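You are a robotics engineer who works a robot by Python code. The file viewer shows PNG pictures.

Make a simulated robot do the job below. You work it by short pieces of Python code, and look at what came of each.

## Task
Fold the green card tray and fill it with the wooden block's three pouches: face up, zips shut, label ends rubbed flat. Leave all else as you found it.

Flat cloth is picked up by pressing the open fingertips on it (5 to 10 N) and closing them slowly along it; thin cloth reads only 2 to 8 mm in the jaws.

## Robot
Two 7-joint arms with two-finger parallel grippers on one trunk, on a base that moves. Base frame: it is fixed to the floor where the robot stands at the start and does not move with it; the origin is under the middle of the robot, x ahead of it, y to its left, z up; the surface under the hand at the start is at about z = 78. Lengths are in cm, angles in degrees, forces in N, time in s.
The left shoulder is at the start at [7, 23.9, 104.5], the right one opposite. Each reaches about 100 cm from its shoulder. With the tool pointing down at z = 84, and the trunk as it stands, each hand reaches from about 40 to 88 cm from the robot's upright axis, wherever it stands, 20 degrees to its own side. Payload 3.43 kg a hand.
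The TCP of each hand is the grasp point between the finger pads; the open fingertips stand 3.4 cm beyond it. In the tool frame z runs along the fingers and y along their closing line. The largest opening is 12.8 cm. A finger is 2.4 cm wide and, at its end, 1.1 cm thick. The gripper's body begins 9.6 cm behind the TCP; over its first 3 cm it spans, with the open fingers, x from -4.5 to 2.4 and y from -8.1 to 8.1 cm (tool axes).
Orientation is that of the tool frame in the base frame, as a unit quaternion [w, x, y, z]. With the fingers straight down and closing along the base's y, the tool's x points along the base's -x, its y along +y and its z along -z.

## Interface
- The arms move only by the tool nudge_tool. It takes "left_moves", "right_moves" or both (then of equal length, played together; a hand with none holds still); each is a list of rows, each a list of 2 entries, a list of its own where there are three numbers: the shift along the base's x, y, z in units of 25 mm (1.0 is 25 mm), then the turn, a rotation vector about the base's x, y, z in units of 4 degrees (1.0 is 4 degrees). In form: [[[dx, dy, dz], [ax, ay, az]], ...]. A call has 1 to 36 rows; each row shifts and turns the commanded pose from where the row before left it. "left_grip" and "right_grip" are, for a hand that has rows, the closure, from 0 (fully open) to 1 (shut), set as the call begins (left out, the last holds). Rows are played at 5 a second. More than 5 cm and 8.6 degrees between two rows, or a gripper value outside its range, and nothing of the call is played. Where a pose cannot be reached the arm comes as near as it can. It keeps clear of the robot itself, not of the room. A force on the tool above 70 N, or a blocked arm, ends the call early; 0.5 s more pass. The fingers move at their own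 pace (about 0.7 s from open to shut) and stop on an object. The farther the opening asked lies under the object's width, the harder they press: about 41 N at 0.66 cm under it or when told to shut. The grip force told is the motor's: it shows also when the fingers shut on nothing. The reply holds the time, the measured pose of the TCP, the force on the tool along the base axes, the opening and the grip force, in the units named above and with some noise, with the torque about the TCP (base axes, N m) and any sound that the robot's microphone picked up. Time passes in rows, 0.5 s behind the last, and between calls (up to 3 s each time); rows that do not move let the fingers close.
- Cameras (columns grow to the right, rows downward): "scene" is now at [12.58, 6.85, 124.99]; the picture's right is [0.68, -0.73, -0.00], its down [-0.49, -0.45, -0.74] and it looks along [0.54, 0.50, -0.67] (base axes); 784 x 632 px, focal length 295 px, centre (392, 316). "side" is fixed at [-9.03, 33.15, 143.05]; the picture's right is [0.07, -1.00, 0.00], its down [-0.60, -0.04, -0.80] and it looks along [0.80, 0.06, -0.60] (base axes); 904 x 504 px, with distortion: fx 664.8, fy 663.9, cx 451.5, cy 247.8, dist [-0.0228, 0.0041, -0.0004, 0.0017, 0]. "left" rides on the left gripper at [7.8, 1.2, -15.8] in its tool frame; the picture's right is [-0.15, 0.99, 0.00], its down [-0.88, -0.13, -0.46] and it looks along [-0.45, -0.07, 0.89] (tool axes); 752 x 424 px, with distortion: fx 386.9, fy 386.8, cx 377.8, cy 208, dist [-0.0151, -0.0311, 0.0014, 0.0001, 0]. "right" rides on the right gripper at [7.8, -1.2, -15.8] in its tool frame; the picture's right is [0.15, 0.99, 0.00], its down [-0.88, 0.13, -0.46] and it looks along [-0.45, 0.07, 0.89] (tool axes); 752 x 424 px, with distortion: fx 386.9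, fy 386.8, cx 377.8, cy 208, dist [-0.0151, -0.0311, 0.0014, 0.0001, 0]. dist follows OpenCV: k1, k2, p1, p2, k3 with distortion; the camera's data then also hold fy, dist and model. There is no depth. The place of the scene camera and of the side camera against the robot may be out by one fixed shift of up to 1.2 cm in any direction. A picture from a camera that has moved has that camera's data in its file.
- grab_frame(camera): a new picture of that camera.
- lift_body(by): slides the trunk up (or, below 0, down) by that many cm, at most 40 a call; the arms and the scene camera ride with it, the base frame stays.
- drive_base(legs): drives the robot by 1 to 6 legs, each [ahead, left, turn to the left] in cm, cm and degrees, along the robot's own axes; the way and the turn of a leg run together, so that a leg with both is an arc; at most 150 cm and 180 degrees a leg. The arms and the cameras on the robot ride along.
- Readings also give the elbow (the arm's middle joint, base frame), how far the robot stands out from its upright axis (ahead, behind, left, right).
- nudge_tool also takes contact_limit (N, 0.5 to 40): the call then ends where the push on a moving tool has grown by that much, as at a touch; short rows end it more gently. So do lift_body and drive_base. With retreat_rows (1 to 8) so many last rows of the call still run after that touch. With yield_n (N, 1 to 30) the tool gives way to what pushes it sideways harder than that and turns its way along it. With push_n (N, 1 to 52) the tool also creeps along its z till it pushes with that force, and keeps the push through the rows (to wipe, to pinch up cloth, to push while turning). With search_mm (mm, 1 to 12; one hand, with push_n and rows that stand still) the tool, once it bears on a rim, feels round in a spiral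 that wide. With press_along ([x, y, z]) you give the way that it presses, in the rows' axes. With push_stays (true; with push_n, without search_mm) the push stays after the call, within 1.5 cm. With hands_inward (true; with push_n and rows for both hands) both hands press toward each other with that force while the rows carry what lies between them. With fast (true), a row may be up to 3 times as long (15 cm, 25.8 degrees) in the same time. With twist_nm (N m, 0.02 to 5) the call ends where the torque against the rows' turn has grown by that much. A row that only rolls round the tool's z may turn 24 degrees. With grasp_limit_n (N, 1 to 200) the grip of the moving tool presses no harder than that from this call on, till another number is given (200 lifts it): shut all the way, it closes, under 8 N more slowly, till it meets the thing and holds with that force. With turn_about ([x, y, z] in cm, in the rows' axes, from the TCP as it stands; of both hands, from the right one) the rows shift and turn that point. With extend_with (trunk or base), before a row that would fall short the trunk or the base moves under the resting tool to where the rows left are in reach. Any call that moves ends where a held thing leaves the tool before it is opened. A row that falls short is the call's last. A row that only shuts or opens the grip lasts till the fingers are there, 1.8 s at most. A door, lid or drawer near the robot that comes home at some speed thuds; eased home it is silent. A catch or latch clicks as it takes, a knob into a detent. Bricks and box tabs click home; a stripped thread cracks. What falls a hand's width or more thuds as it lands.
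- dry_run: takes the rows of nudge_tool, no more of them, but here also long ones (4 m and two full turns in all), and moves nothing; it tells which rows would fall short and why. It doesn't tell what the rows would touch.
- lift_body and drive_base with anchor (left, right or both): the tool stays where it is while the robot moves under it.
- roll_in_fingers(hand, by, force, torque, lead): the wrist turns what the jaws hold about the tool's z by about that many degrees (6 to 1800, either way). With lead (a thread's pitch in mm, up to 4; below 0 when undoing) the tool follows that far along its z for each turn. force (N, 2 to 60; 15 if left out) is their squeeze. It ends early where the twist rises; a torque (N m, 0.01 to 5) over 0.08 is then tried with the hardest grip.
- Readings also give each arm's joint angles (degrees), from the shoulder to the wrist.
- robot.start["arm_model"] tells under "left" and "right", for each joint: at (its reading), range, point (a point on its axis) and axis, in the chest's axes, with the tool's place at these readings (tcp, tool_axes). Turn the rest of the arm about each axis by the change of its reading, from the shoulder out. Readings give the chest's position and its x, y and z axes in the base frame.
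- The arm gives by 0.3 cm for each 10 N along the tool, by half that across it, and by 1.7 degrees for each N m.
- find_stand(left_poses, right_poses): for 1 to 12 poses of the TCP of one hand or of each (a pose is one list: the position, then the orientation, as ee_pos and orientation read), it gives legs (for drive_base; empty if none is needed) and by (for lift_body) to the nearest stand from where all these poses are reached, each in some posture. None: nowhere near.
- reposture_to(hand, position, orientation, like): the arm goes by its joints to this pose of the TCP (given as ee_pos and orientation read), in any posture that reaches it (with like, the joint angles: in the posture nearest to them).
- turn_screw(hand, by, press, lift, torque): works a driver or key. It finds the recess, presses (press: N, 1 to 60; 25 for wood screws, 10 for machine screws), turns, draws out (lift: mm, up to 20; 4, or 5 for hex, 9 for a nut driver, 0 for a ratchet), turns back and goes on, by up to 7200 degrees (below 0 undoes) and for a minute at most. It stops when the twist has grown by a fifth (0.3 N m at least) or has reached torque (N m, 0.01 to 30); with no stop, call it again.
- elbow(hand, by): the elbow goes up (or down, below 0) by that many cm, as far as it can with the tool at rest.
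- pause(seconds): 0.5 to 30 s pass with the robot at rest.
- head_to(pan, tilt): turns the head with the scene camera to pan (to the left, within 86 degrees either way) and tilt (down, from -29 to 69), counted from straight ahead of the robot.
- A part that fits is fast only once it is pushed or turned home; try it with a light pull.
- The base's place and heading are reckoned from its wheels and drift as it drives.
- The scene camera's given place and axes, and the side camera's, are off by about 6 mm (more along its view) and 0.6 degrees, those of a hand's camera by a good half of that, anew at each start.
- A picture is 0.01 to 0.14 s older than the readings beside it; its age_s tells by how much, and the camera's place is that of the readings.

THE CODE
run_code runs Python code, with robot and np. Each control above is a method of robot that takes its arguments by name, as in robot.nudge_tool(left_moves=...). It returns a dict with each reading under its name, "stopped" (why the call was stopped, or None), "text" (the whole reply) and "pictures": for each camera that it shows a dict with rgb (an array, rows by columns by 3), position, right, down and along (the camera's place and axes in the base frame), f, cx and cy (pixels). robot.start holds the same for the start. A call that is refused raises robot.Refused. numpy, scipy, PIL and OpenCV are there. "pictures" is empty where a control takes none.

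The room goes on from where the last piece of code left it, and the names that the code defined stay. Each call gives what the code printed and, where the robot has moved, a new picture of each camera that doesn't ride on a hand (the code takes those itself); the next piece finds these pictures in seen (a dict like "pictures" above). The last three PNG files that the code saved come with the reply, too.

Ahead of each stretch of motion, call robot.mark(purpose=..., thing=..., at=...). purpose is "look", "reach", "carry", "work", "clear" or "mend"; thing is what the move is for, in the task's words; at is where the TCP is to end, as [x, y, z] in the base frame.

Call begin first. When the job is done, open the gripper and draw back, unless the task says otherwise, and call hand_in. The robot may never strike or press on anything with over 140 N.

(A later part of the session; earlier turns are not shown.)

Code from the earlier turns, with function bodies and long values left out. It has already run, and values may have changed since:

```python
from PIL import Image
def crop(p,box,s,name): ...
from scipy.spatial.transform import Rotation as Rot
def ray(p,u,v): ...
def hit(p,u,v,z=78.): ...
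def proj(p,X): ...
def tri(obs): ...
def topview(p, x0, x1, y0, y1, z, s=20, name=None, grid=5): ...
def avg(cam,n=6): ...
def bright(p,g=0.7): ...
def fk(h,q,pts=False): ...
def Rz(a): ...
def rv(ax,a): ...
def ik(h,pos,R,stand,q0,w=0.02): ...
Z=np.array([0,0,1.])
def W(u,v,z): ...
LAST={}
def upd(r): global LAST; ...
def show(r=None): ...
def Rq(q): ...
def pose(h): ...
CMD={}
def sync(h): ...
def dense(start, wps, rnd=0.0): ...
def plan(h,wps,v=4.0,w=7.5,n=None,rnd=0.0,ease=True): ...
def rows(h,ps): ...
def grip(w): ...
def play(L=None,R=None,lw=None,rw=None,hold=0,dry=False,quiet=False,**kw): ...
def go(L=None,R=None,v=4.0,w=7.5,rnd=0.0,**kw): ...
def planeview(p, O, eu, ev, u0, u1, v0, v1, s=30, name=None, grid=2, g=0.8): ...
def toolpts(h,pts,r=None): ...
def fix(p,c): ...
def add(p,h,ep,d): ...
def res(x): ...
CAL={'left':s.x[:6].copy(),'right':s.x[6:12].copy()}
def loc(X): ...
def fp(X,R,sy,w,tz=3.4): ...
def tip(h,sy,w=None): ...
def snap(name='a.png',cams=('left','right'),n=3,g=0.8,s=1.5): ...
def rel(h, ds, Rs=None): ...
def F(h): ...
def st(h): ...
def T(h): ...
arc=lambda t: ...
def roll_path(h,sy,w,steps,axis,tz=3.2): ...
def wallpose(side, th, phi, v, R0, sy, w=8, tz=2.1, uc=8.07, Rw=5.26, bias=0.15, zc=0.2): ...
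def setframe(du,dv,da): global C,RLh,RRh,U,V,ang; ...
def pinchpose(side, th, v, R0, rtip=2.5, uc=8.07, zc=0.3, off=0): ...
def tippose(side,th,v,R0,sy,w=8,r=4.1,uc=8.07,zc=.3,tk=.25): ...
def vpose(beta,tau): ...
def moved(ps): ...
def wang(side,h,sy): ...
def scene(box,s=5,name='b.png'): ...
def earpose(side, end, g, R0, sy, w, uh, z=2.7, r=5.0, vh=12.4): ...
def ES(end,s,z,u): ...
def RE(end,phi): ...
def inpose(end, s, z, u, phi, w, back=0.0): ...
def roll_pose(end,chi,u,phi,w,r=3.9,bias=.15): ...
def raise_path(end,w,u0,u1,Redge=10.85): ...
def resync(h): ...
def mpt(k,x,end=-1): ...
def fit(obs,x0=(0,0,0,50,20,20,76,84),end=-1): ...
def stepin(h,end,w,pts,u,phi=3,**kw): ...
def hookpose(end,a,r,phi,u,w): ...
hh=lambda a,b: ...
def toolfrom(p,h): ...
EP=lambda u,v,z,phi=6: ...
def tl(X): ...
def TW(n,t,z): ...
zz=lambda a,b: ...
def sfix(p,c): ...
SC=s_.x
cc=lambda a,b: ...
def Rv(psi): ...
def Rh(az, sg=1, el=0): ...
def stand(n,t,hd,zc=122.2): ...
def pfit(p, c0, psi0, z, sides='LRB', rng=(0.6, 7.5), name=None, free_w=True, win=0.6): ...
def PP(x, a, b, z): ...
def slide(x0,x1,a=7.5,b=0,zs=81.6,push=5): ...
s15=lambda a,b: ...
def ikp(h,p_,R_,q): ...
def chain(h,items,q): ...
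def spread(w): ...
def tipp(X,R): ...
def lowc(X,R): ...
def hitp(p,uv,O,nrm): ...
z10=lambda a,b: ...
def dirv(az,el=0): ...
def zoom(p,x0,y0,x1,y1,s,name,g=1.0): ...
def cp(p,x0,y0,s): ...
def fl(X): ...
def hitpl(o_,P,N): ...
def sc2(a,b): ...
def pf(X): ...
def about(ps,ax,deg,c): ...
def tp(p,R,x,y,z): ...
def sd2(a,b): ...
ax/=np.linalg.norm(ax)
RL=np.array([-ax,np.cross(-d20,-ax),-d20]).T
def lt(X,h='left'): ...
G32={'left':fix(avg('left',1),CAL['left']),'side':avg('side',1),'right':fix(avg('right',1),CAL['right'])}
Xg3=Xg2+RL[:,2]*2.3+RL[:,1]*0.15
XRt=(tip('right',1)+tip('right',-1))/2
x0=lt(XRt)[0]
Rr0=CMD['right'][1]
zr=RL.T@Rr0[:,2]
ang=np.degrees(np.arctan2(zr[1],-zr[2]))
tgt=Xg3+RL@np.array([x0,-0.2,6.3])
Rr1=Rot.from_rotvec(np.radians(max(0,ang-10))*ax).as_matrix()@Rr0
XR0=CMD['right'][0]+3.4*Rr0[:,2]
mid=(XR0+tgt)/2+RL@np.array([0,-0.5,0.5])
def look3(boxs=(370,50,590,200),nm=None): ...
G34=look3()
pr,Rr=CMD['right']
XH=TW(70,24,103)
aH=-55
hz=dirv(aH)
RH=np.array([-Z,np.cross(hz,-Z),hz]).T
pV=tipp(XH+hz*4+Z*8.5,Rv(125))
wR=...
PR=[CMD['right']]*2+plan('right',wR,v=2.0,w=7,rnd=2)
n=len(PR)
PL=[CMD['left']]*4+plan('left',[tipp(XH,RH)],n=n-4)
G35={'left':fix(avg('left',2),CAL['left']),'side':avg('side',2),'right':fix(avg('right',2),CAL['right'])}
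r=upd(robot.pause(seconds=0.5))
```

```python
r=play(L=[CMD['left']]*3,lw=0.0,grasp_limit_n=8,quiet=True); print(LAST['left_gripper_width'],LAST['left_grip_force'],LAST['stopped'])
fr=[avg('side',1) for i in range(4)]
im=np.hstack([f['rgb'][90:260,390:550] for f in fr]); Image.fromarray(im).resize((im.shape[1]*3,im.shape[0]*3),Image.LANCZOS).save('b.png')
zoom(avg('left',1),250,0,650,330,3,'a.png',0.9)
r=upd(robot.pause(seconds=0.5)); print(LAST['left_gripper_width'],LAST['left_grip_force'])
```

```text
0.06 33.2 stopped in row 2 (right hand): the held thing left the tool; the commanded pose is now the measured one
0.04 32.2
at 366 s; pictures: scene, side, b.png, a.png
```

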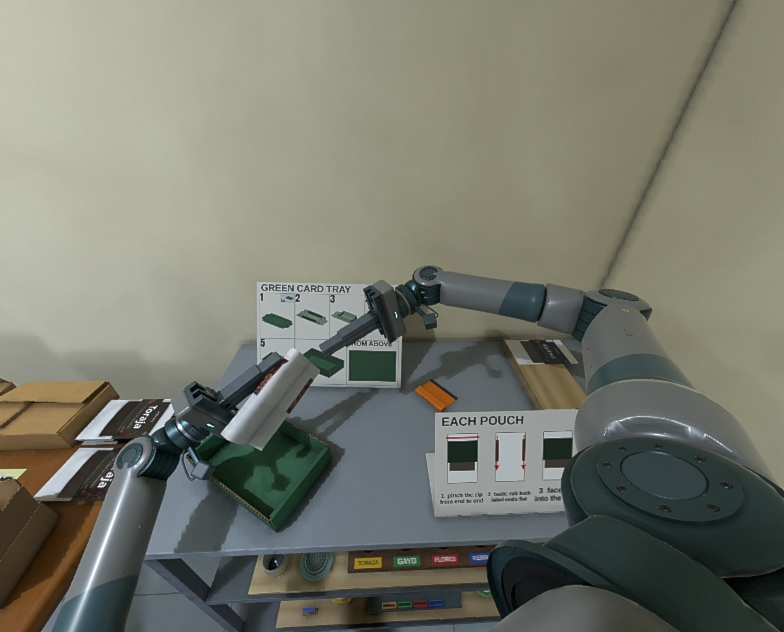

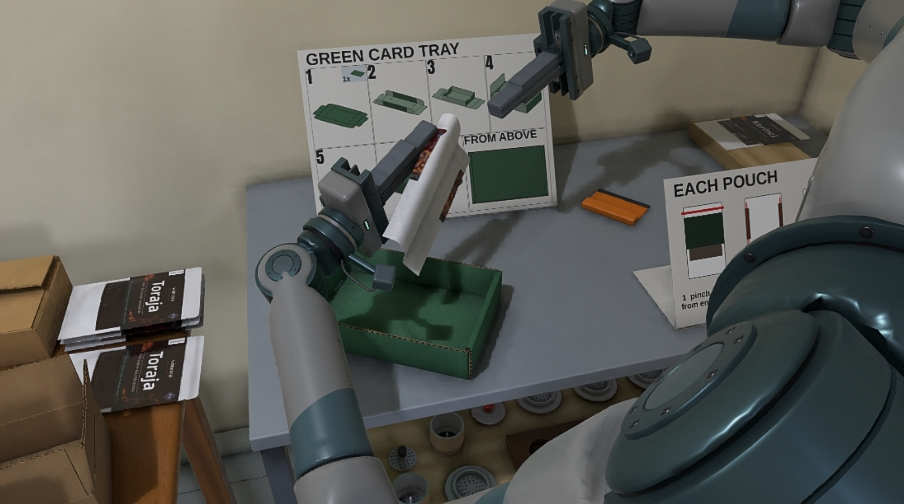

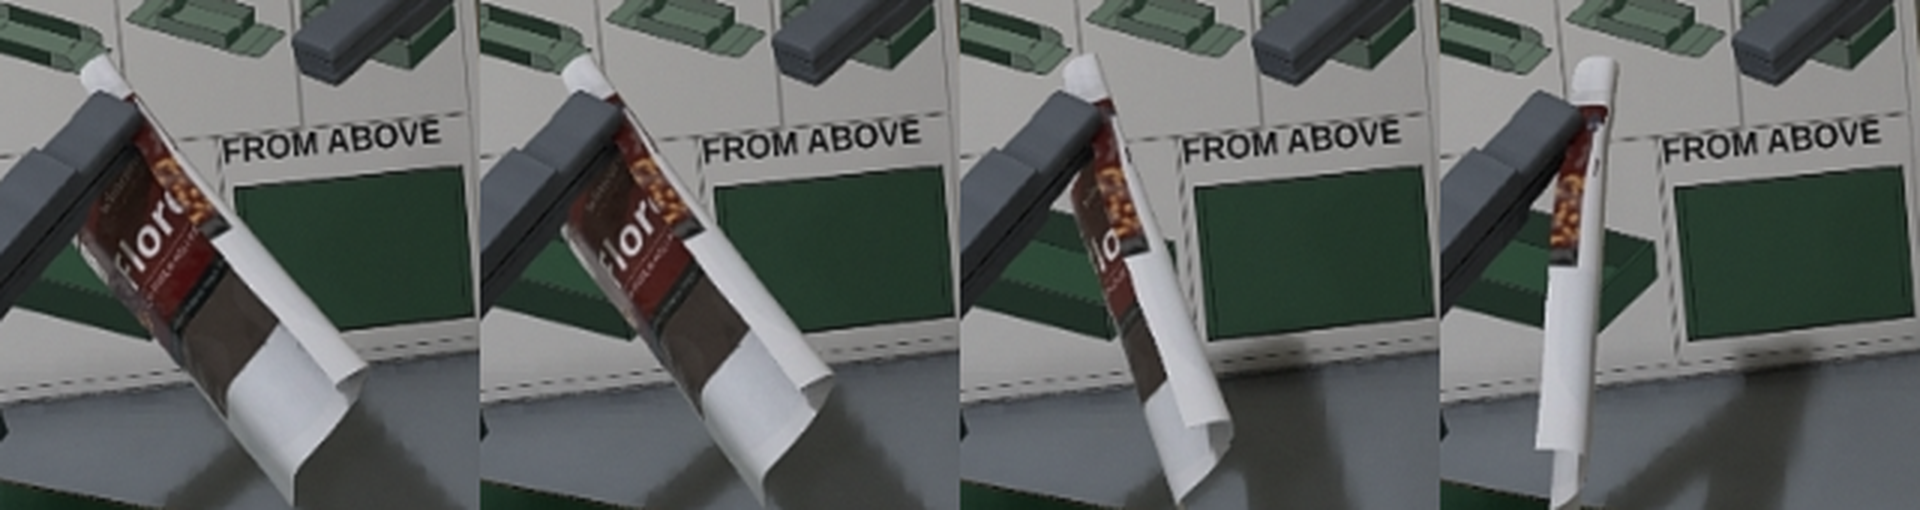

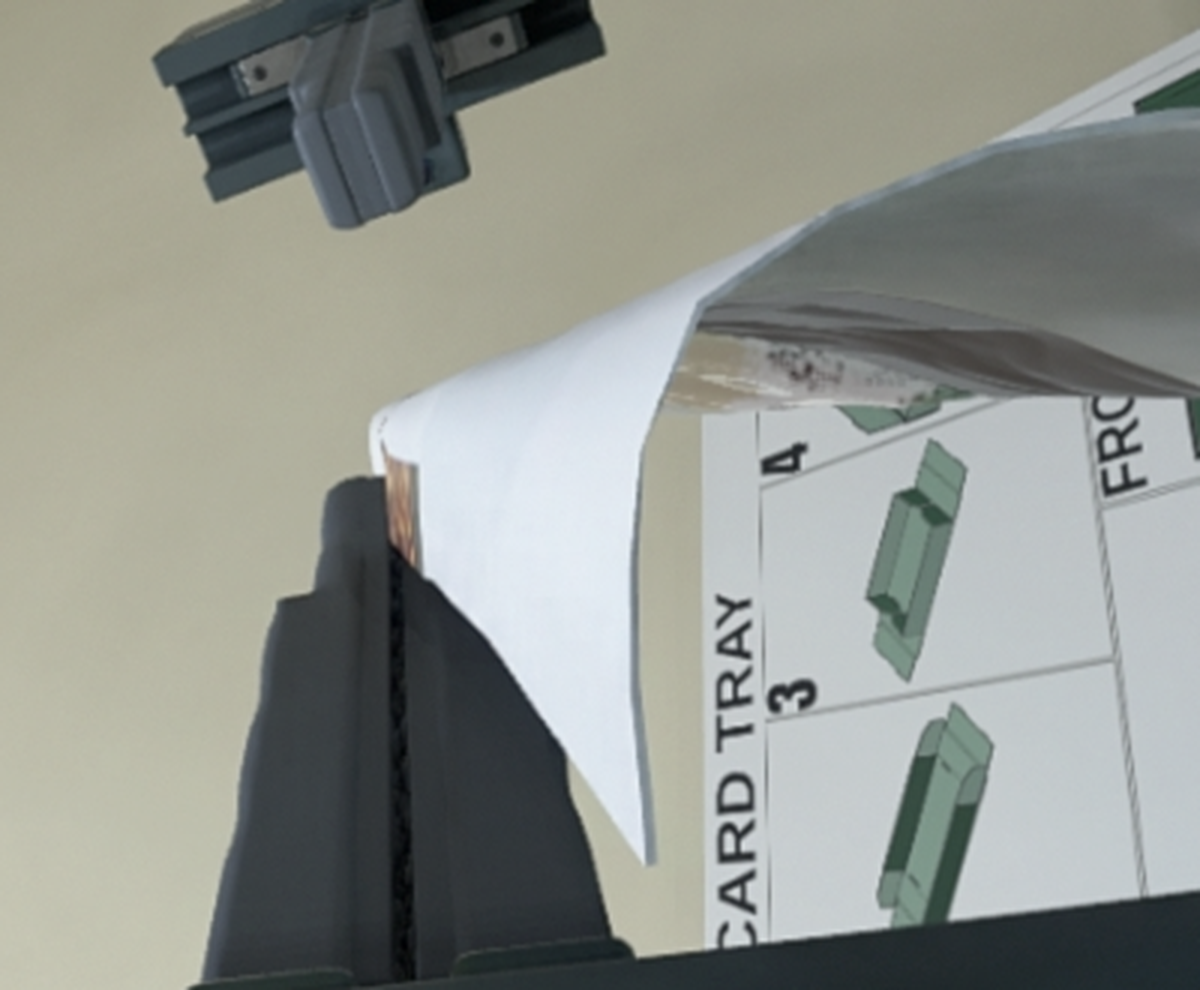

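```python
r=upd(robot.pause(seconds=0.5)); print([l for l in r['text'].split('\n') if 'grip' in l or 'sound' in l or 'hear' in l or 'thud' in l])
```

```text
['left_gripper_width: 0.05', 'left_grip_force: 33.0', 'right_gripper_width: 0.0', 'right_grip_force: 29.1']
at 370 s; pictures: scene, side
```

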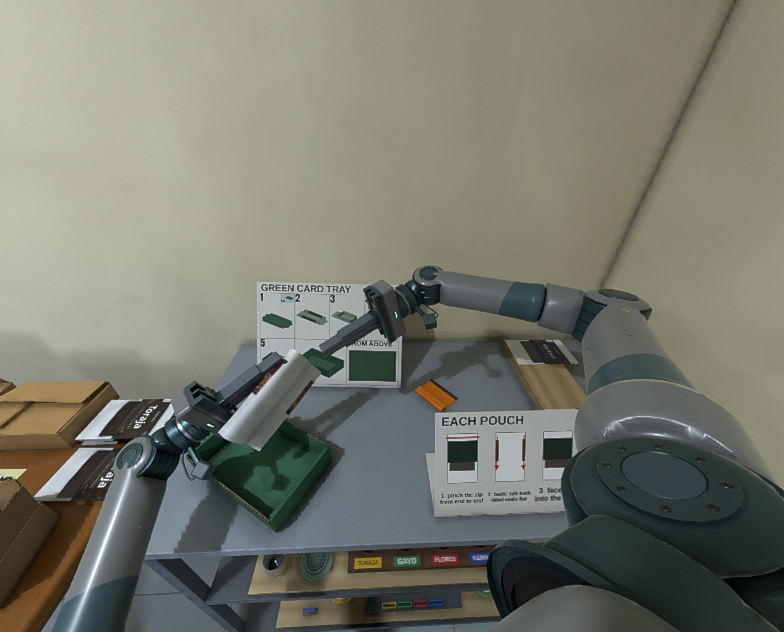

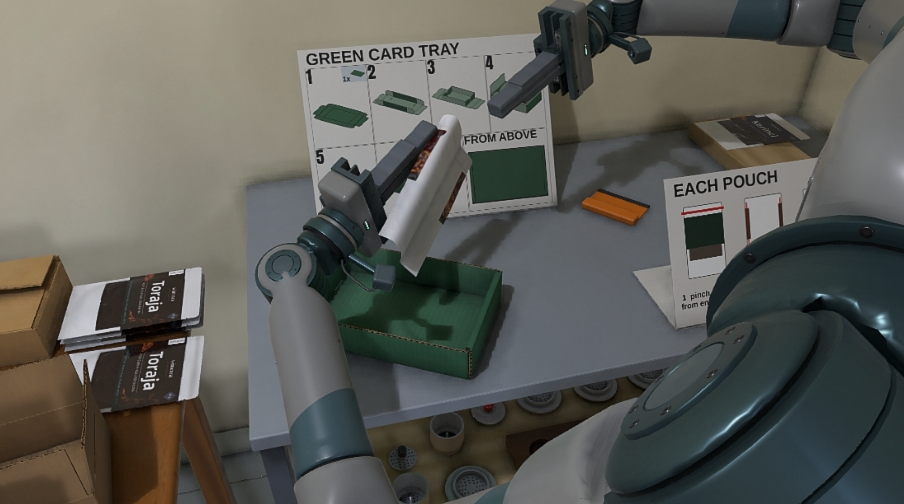

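```python
G36={'right':fix(avg('right',3),CAL['right']),'left':fix(avg('left',3),CAL['left']),'side':avg('side',3),'scene':sfix(avg('scene',3),SC)}
zoom(G36['right'],130,0,480,330,4,'c.png',0.8); zoom(G36['left'],250,0,752,400,3,'a.png',0.8); zoom(G36['side'],350,90,520,290,6,'b.png',0.9)
```

```text
at 378 s; pictures: c.png, a.png, b.png
```

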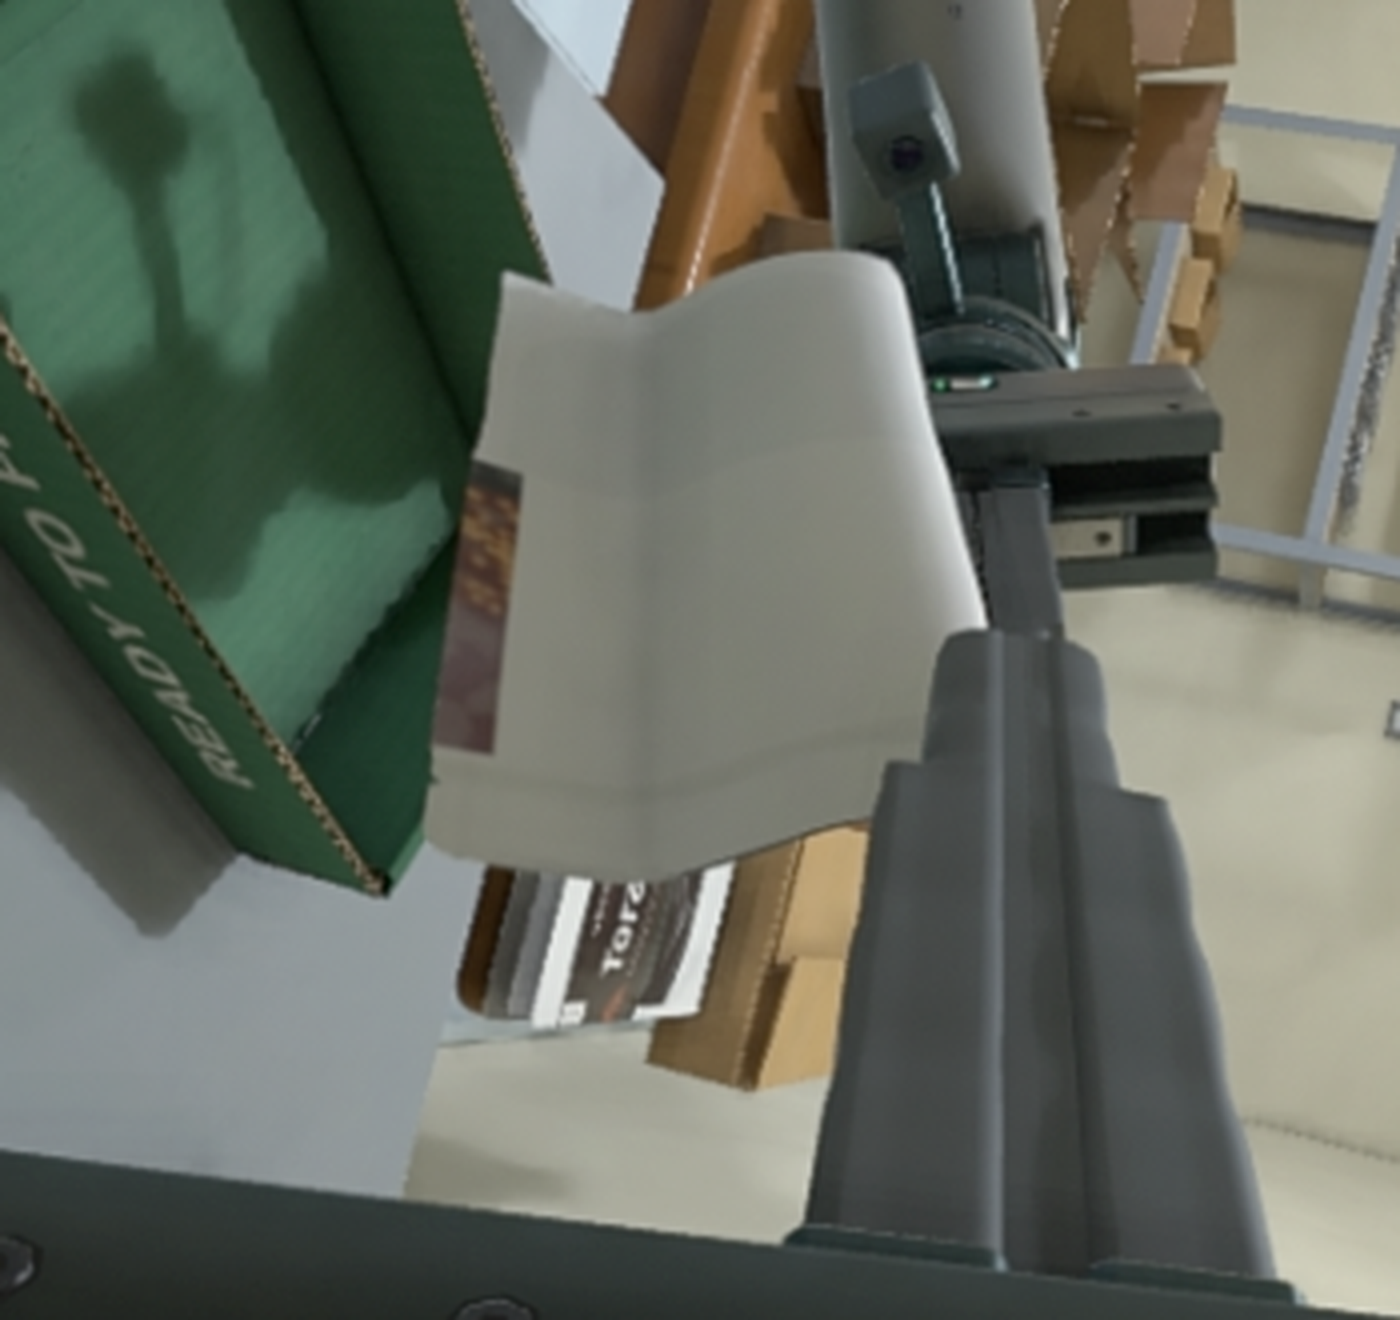

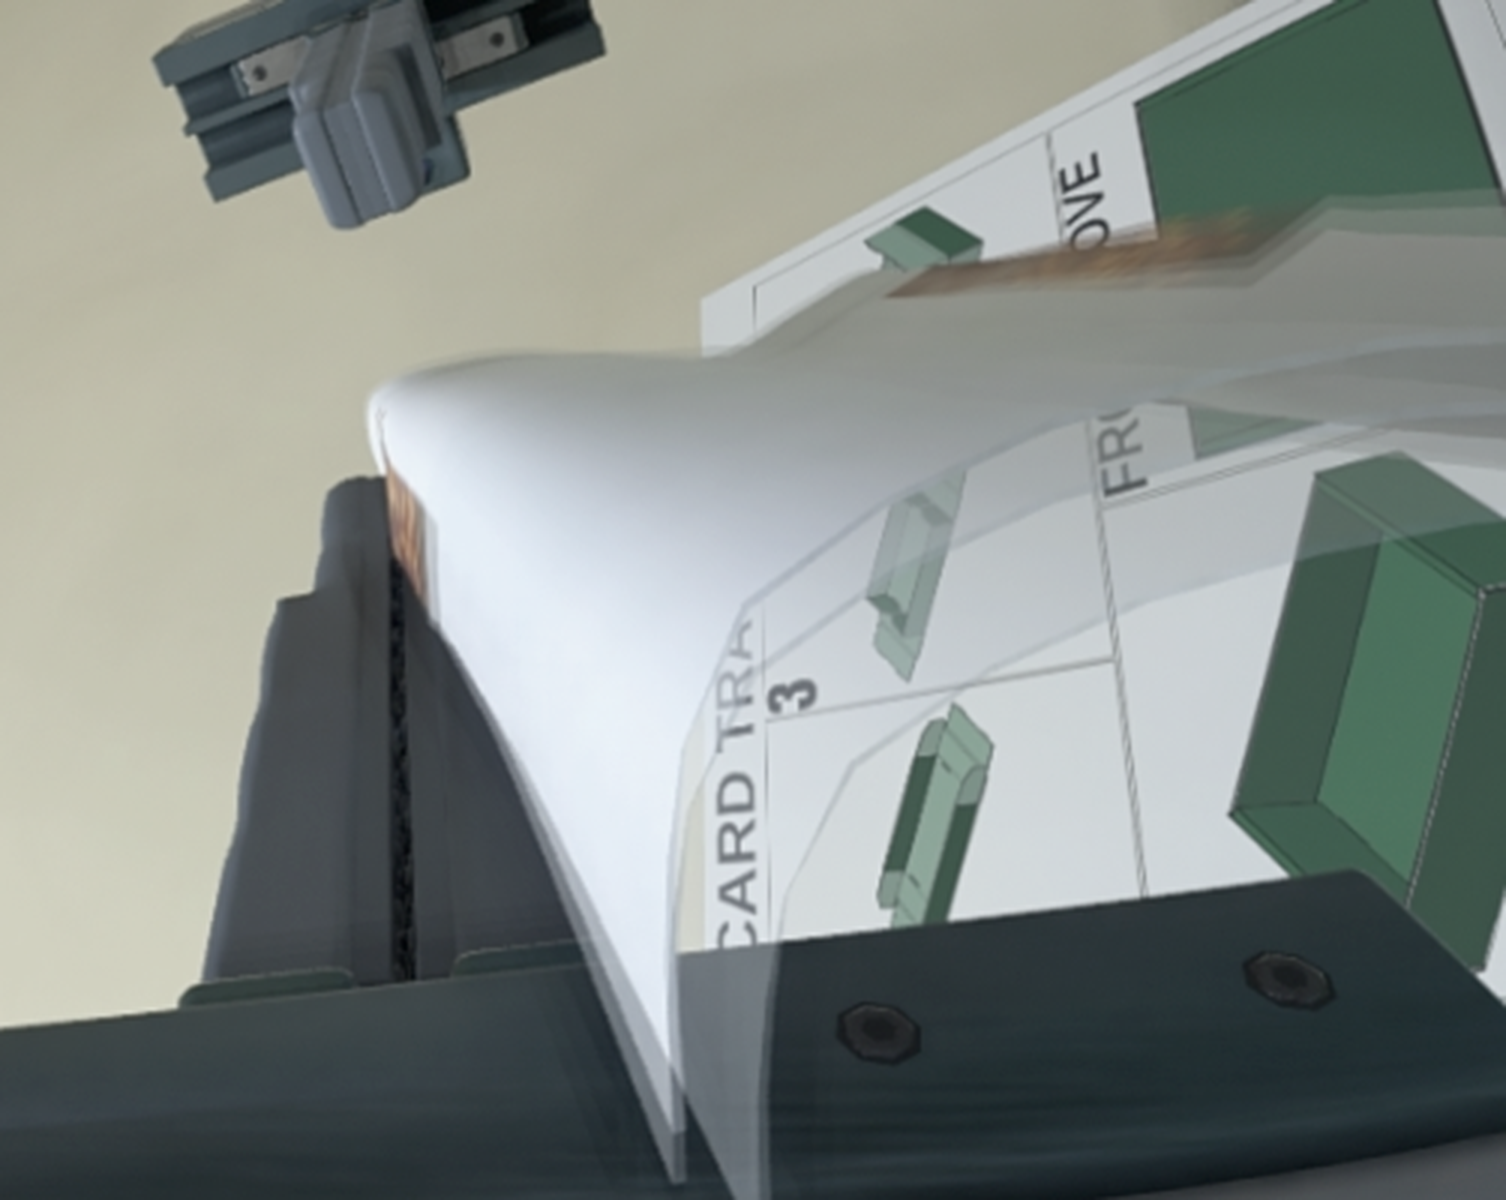

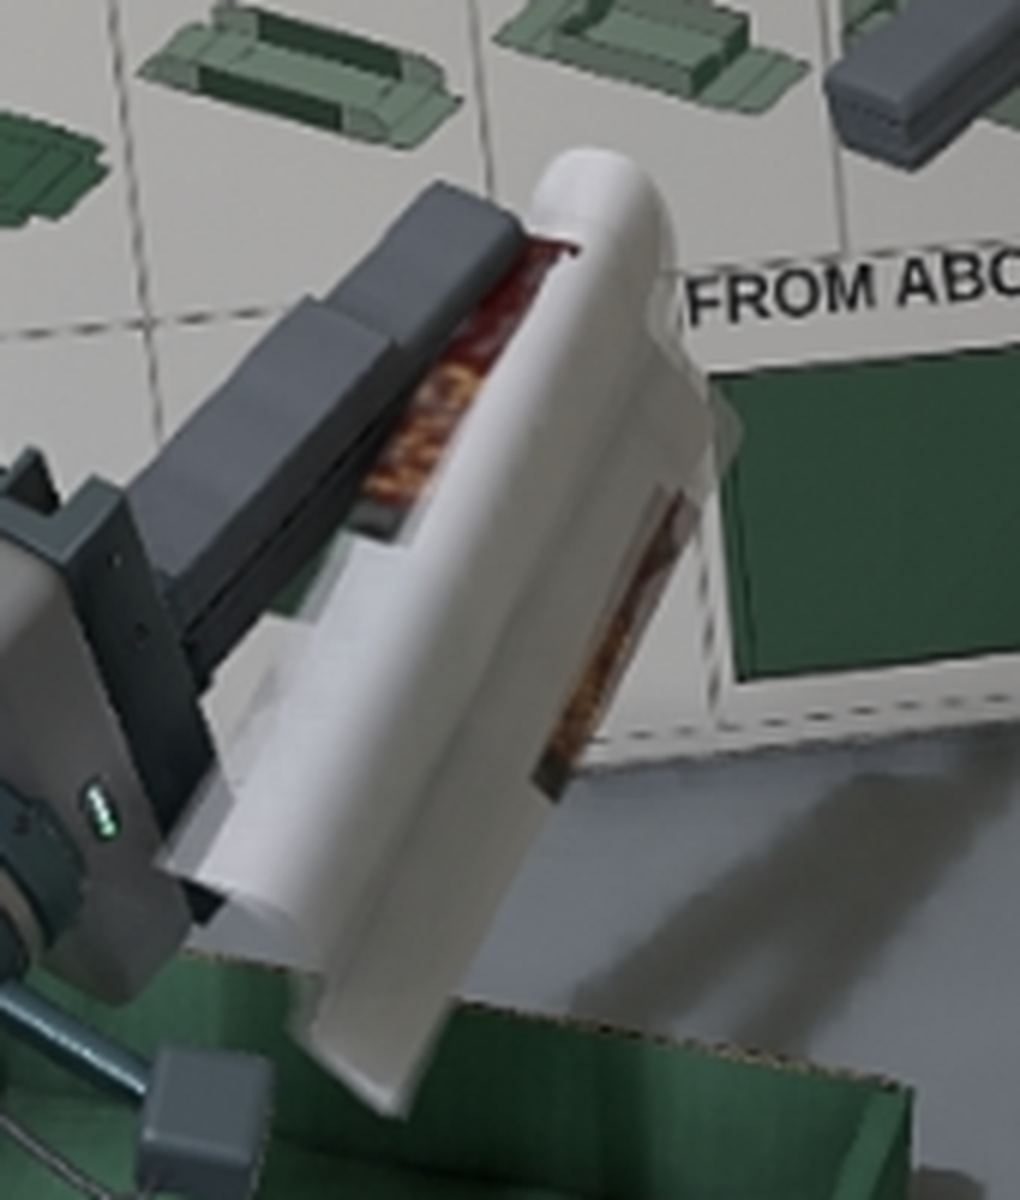

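```python
f=avg('right',1)
im=f['rgb'][100:235,225:365].astype(float); lo,hi=np.percentile(im,2),np.percentile(im,90)
im=np.clip((im-lo)/(hi-lo),0,1)*255
Image.fromarray(im.astype(np.uint8)).resize((140*9,135*9),Image.BICUBIC).save('a.png')
zoom(G32['left'],250,0,420,260,5,'b.png',0.5); zoom(G34['left'],310,0,420,220,6,'c.png',0.5)
```

```text
at 381 s; pictures: a.png, b.png, c.png
```

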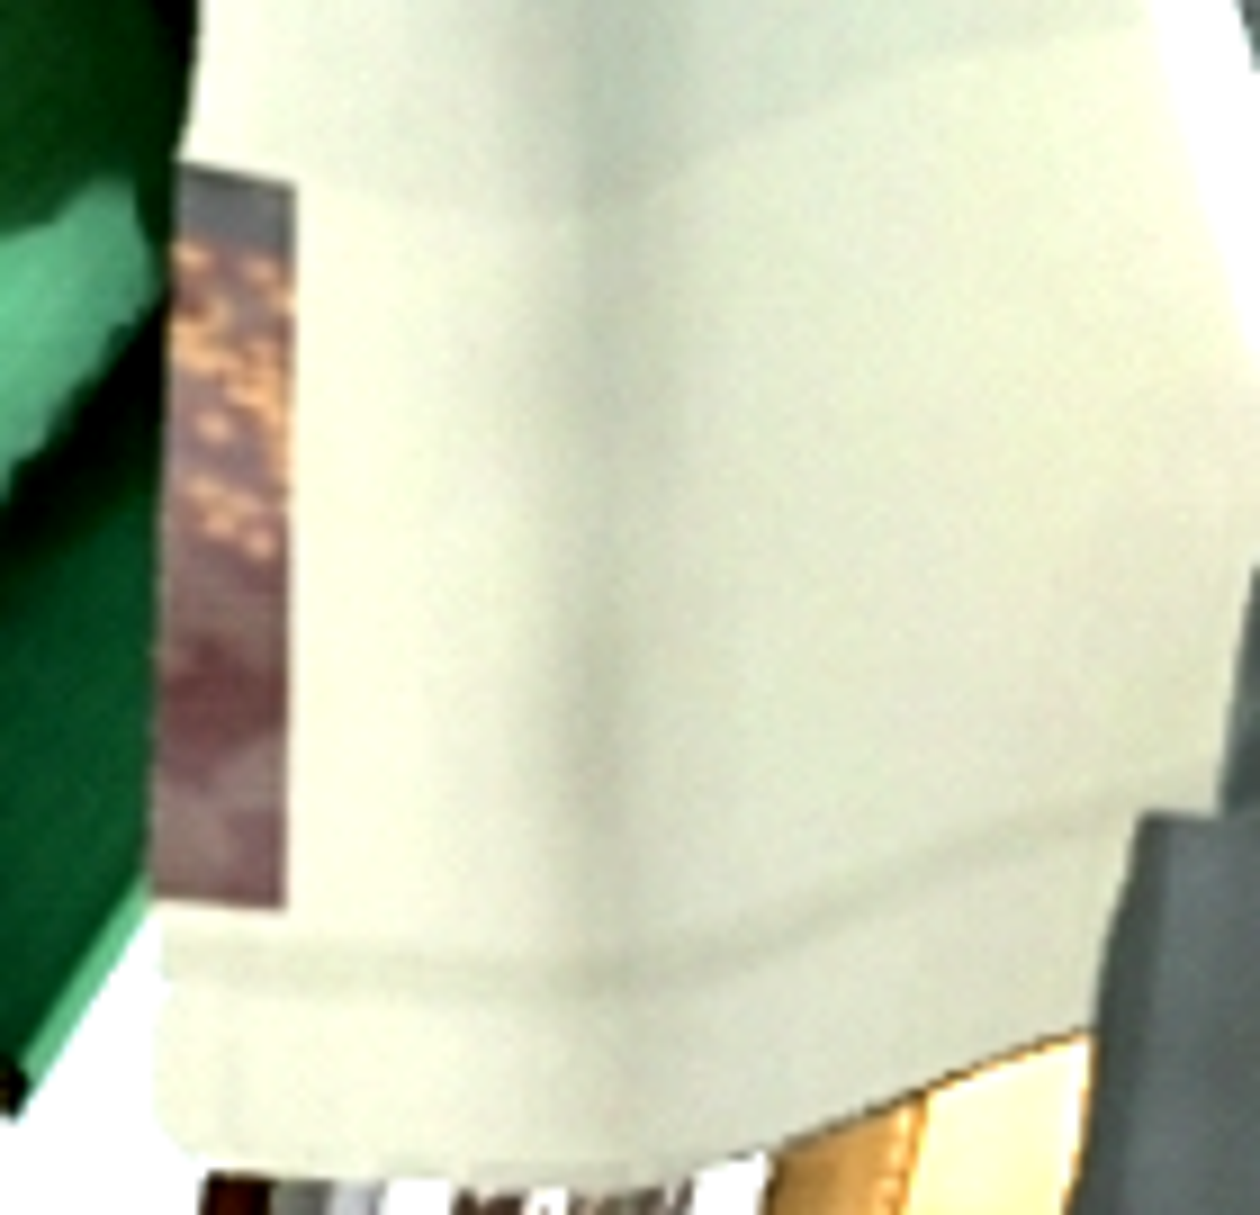

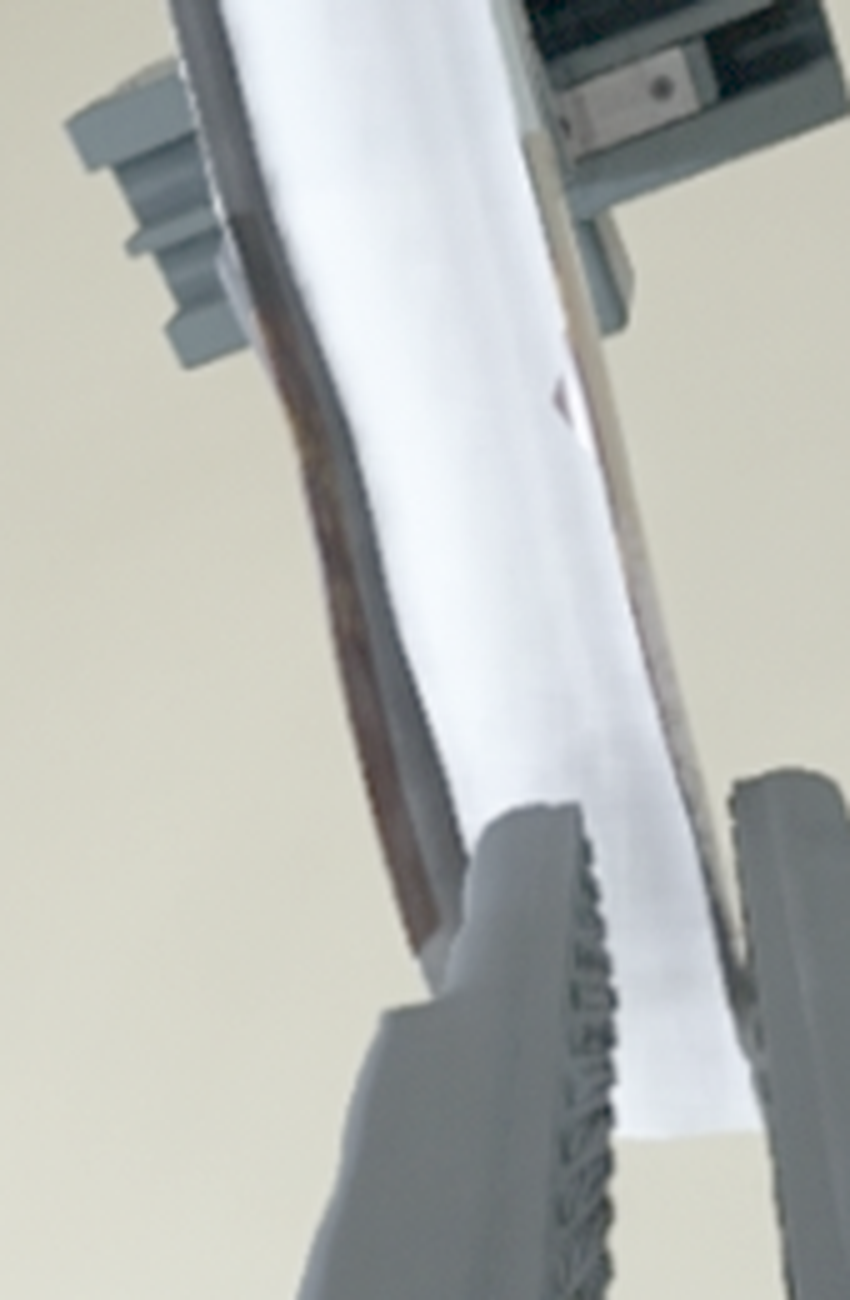

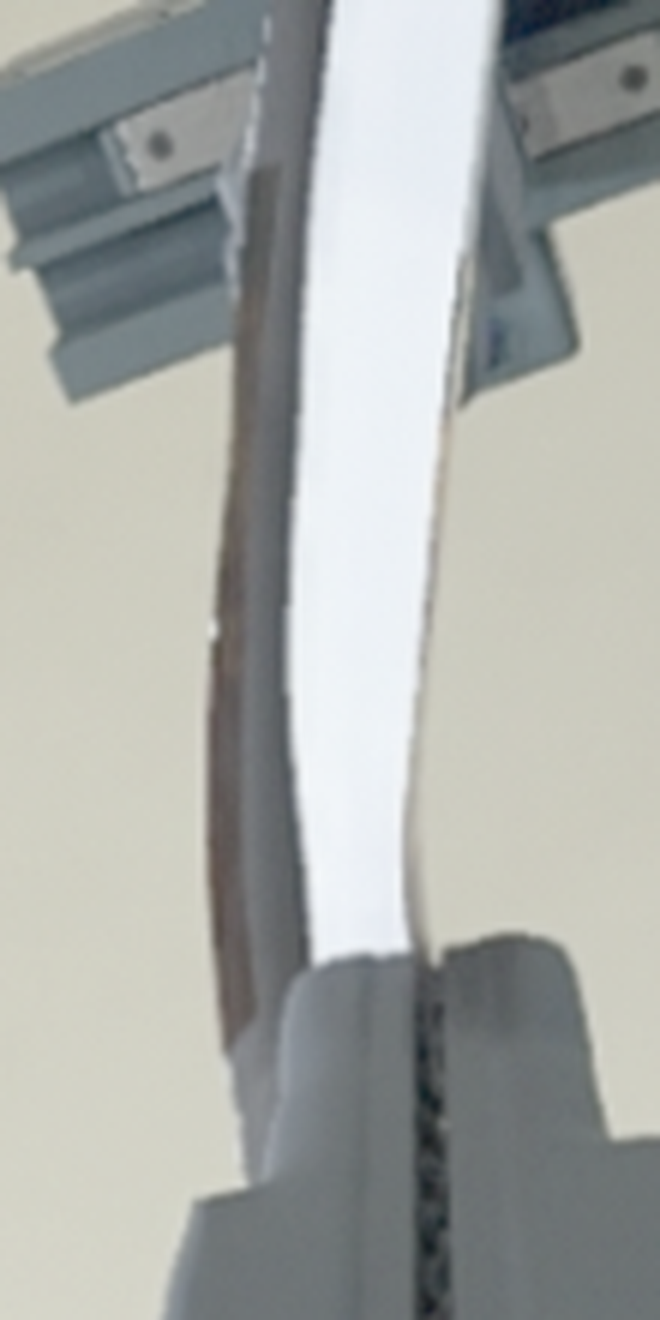

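```python
G37={'right':fix(avg('right',1),CAL['right']),'side':avg('side',1),'scene':sfix(avg('scene',1),SC)}
G37['right2']=fix(avg('right',1),CAL['right'])
im=np.hstack([G37[k]['rgb'][40:260,220:400] for k in ('right','right2')]); Image.fromarray(im).resize((im.shape[1]*5,im.shape[0]*5),Image.LANCZOS).save('c.png')
zoom(G37['side'],350,90,520,290,6,'b.png',0.9); zoom(G37['scene'],200,330,350,470,8,'a.png',0.9)
```

```text
at 385 s; pictures: c.png, b.png, a.png
```

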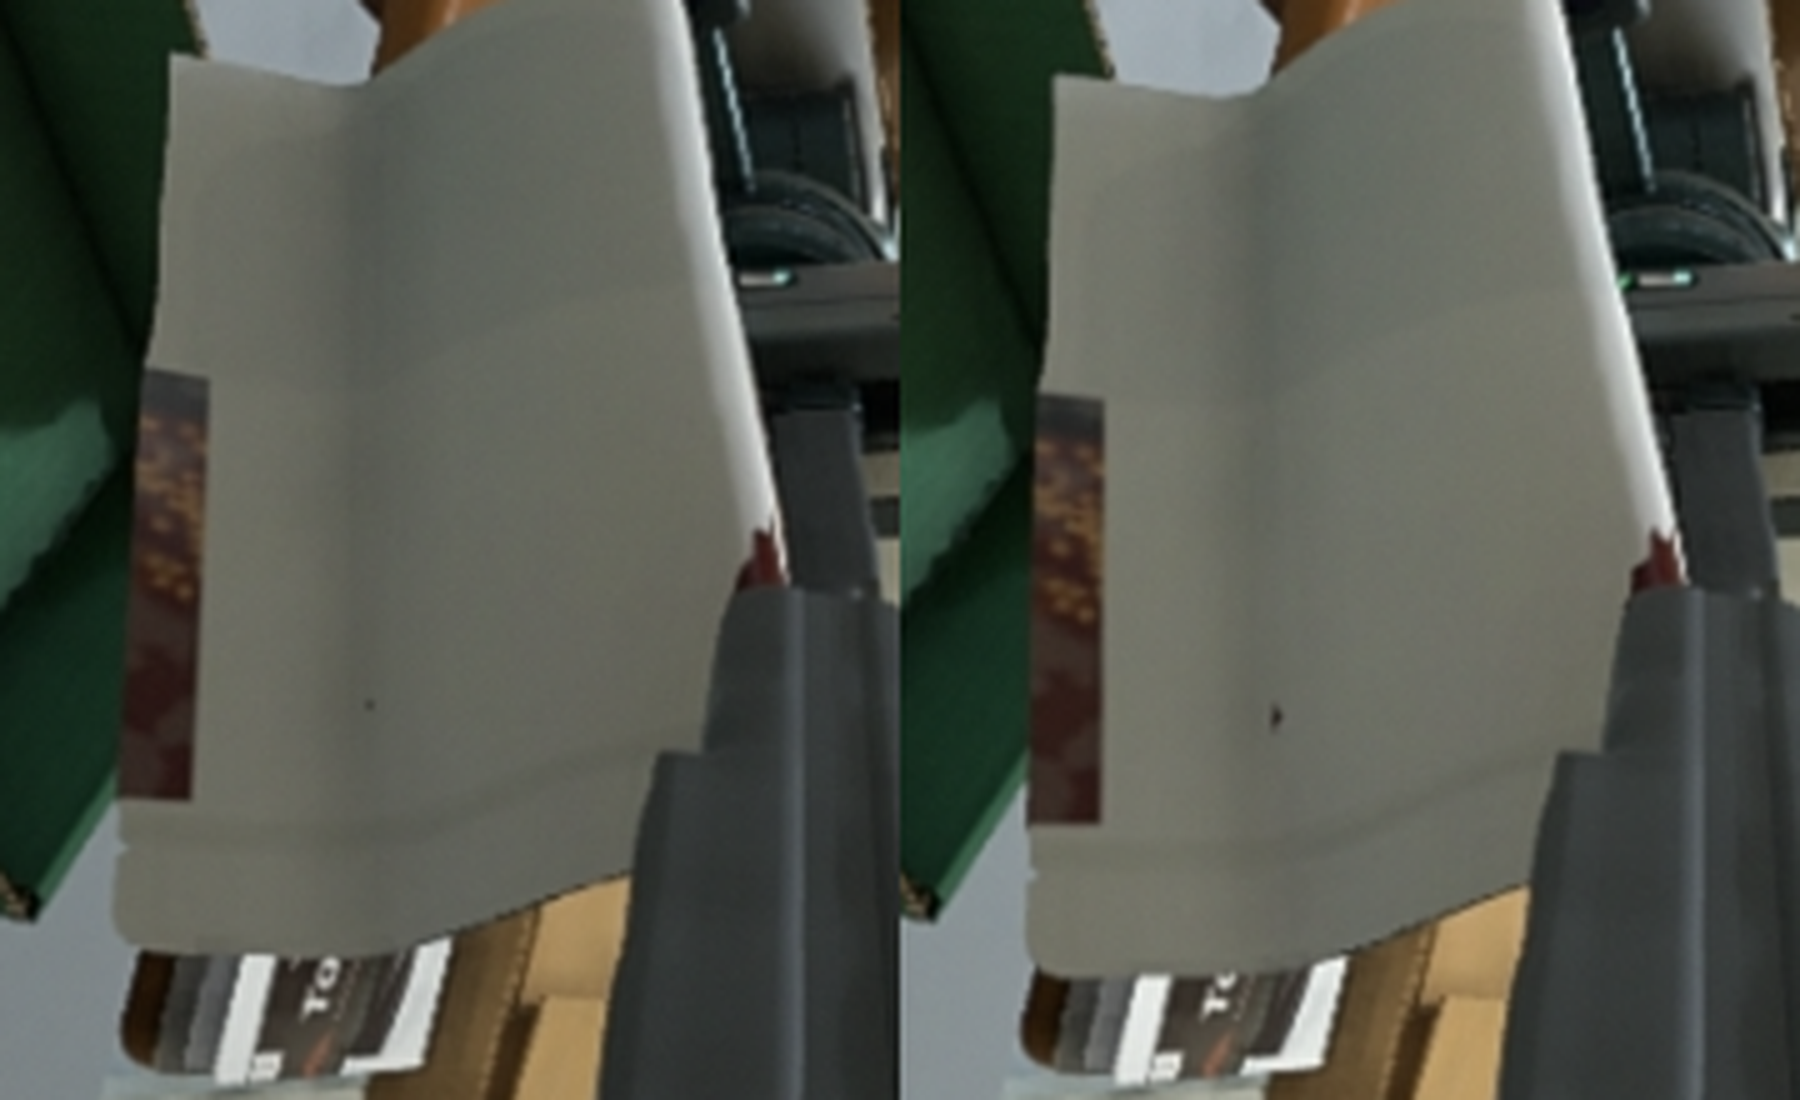

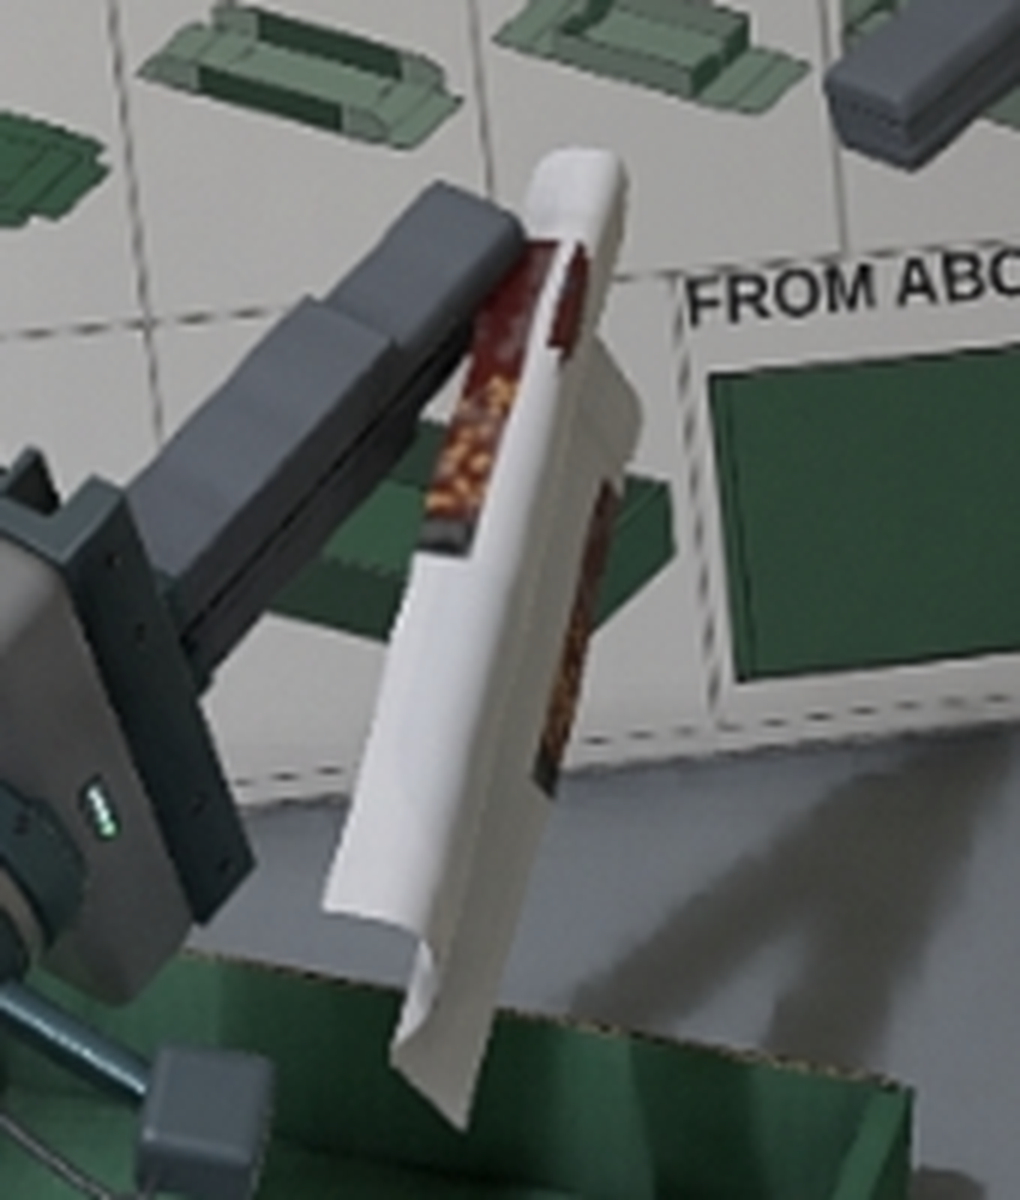

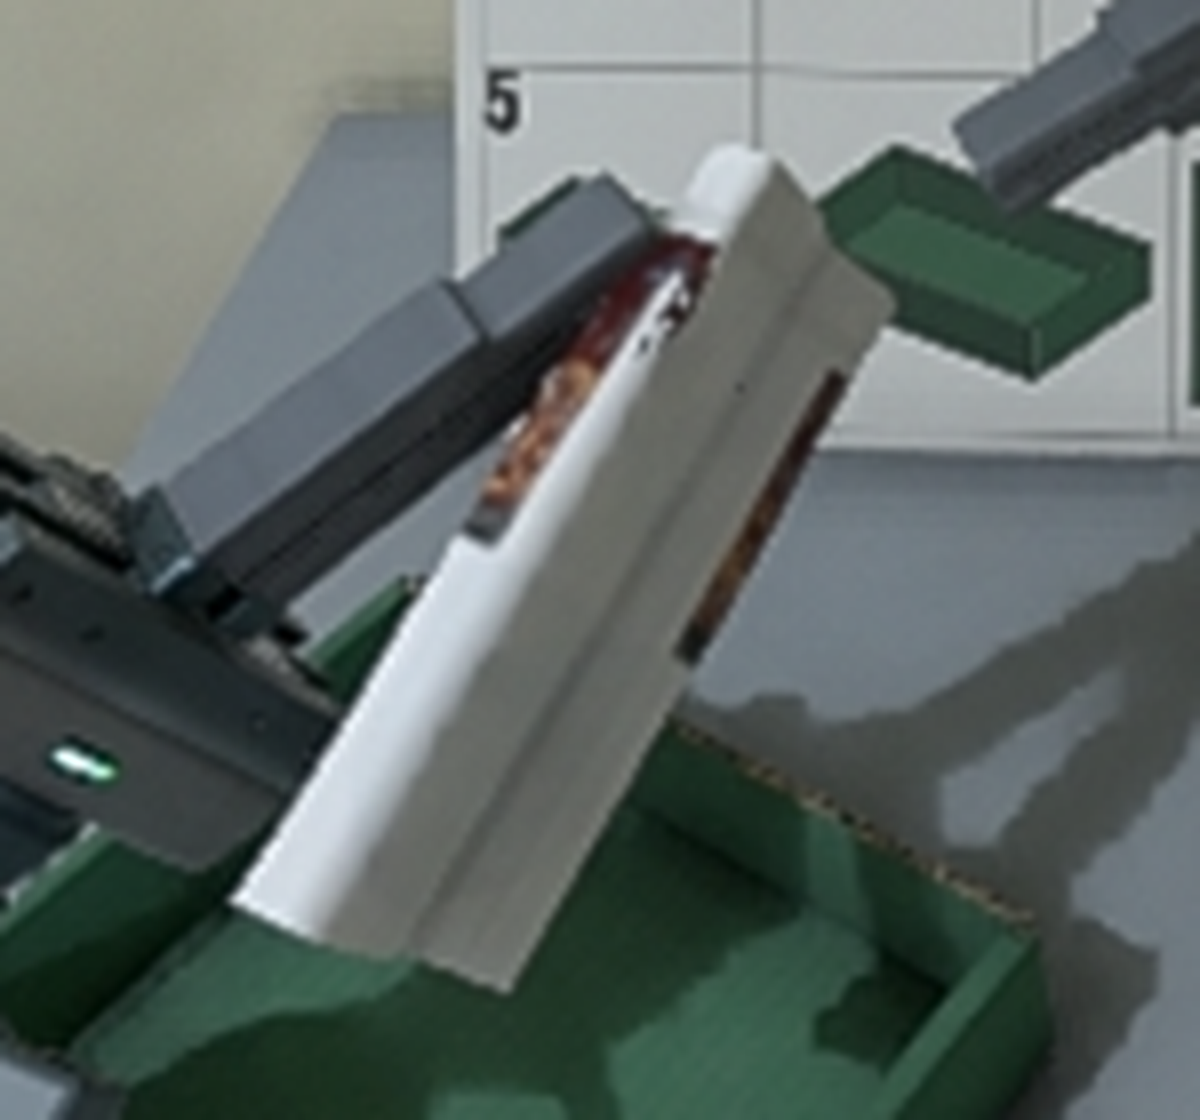

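```python
sd=cp(G37['side'],350,90,6); sc=cp(G37['scene'],200,330,8); rt=cp(G37['right'],220,40,5)
pl,Rl_=pose('left'); pr,Rr=pose('right')
for nm,X,o,o2 in (('l top near',tp(pl,Rl_,1.2,-1.1,3.4),(525,222),(650,220)),('l top far',tp(pl,Rl_,-1.2,-1.1,3.4),(440,183),(605,175)),('r',tp(pr,Rr,-1.2,1.1,3.4),(828,85),(955,125))):
    print(nm,(proj(G37['side'],X)[0]-np.array(sd(*o)[1:])).round(1),(proj(G37['scene'],X)[0]-np.array(sc(*o2)[1:])).round(1))
us=np.array([6.8,-4.5]); u=np.array([-3.5,-2.5])
FP={}
for k,o in {'labB top in':[rt(190,800),sc2(832,368),sd2(600,483)],'labB bot':[rt(145,368),sc2(695,668),sd2(553,800)],'ridge top':[rt(365,955),sc2(835,252),sd2(593,335)],'ridge foot':[rt(365,85),sc2(415,960),sd2(392,1055)],'dot':[rt(370,705),sc2(740,387)],'h34 top':[sc2(775,158),sd2(618,160)],'footB':[rt(172,53),sc2(510,995),sd2(465,1133)],'labA bot':[sc2(465,535),sd2(417,552)]}.items():
    X,e=tri(o); FP[k]=X; print(k,tl(X).round(1),e)
print(tl(Xg3))
```

```text
l top near [ 7.7 -5.1] [0.2 1.4]
l top far [ 7.  -5.5] [0.4 0.2]
r [ 6.6 -6.2] [-2.7  0.3]
labB top in [80.  14.6 96.4] [0.48, 0.82, 0.37]
labB bot [73.3 17.4 92.2] [0.59, 0.84, 0.33]
ridge top [81.4 14.5 99.6] [0.3, 0.69, 0.41]
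ridge foot [65.7 22.6 91.5] [0.34, 0.46, 0.23]
dot [78.1 16.8 97.8] [0.57, 0.57]
h34 top [ 78.5  14.6 105.6] [0.5, 0.5]
footB [66.4 21.  88.6] [0.55, 0.74, 0.31]
labA bot [ 70.2  20.8 101.2] [0.32, 0.32]
[ 77.69  17.35 104.  ]
at 385 s; pictures: none, as the robot has not moved
```

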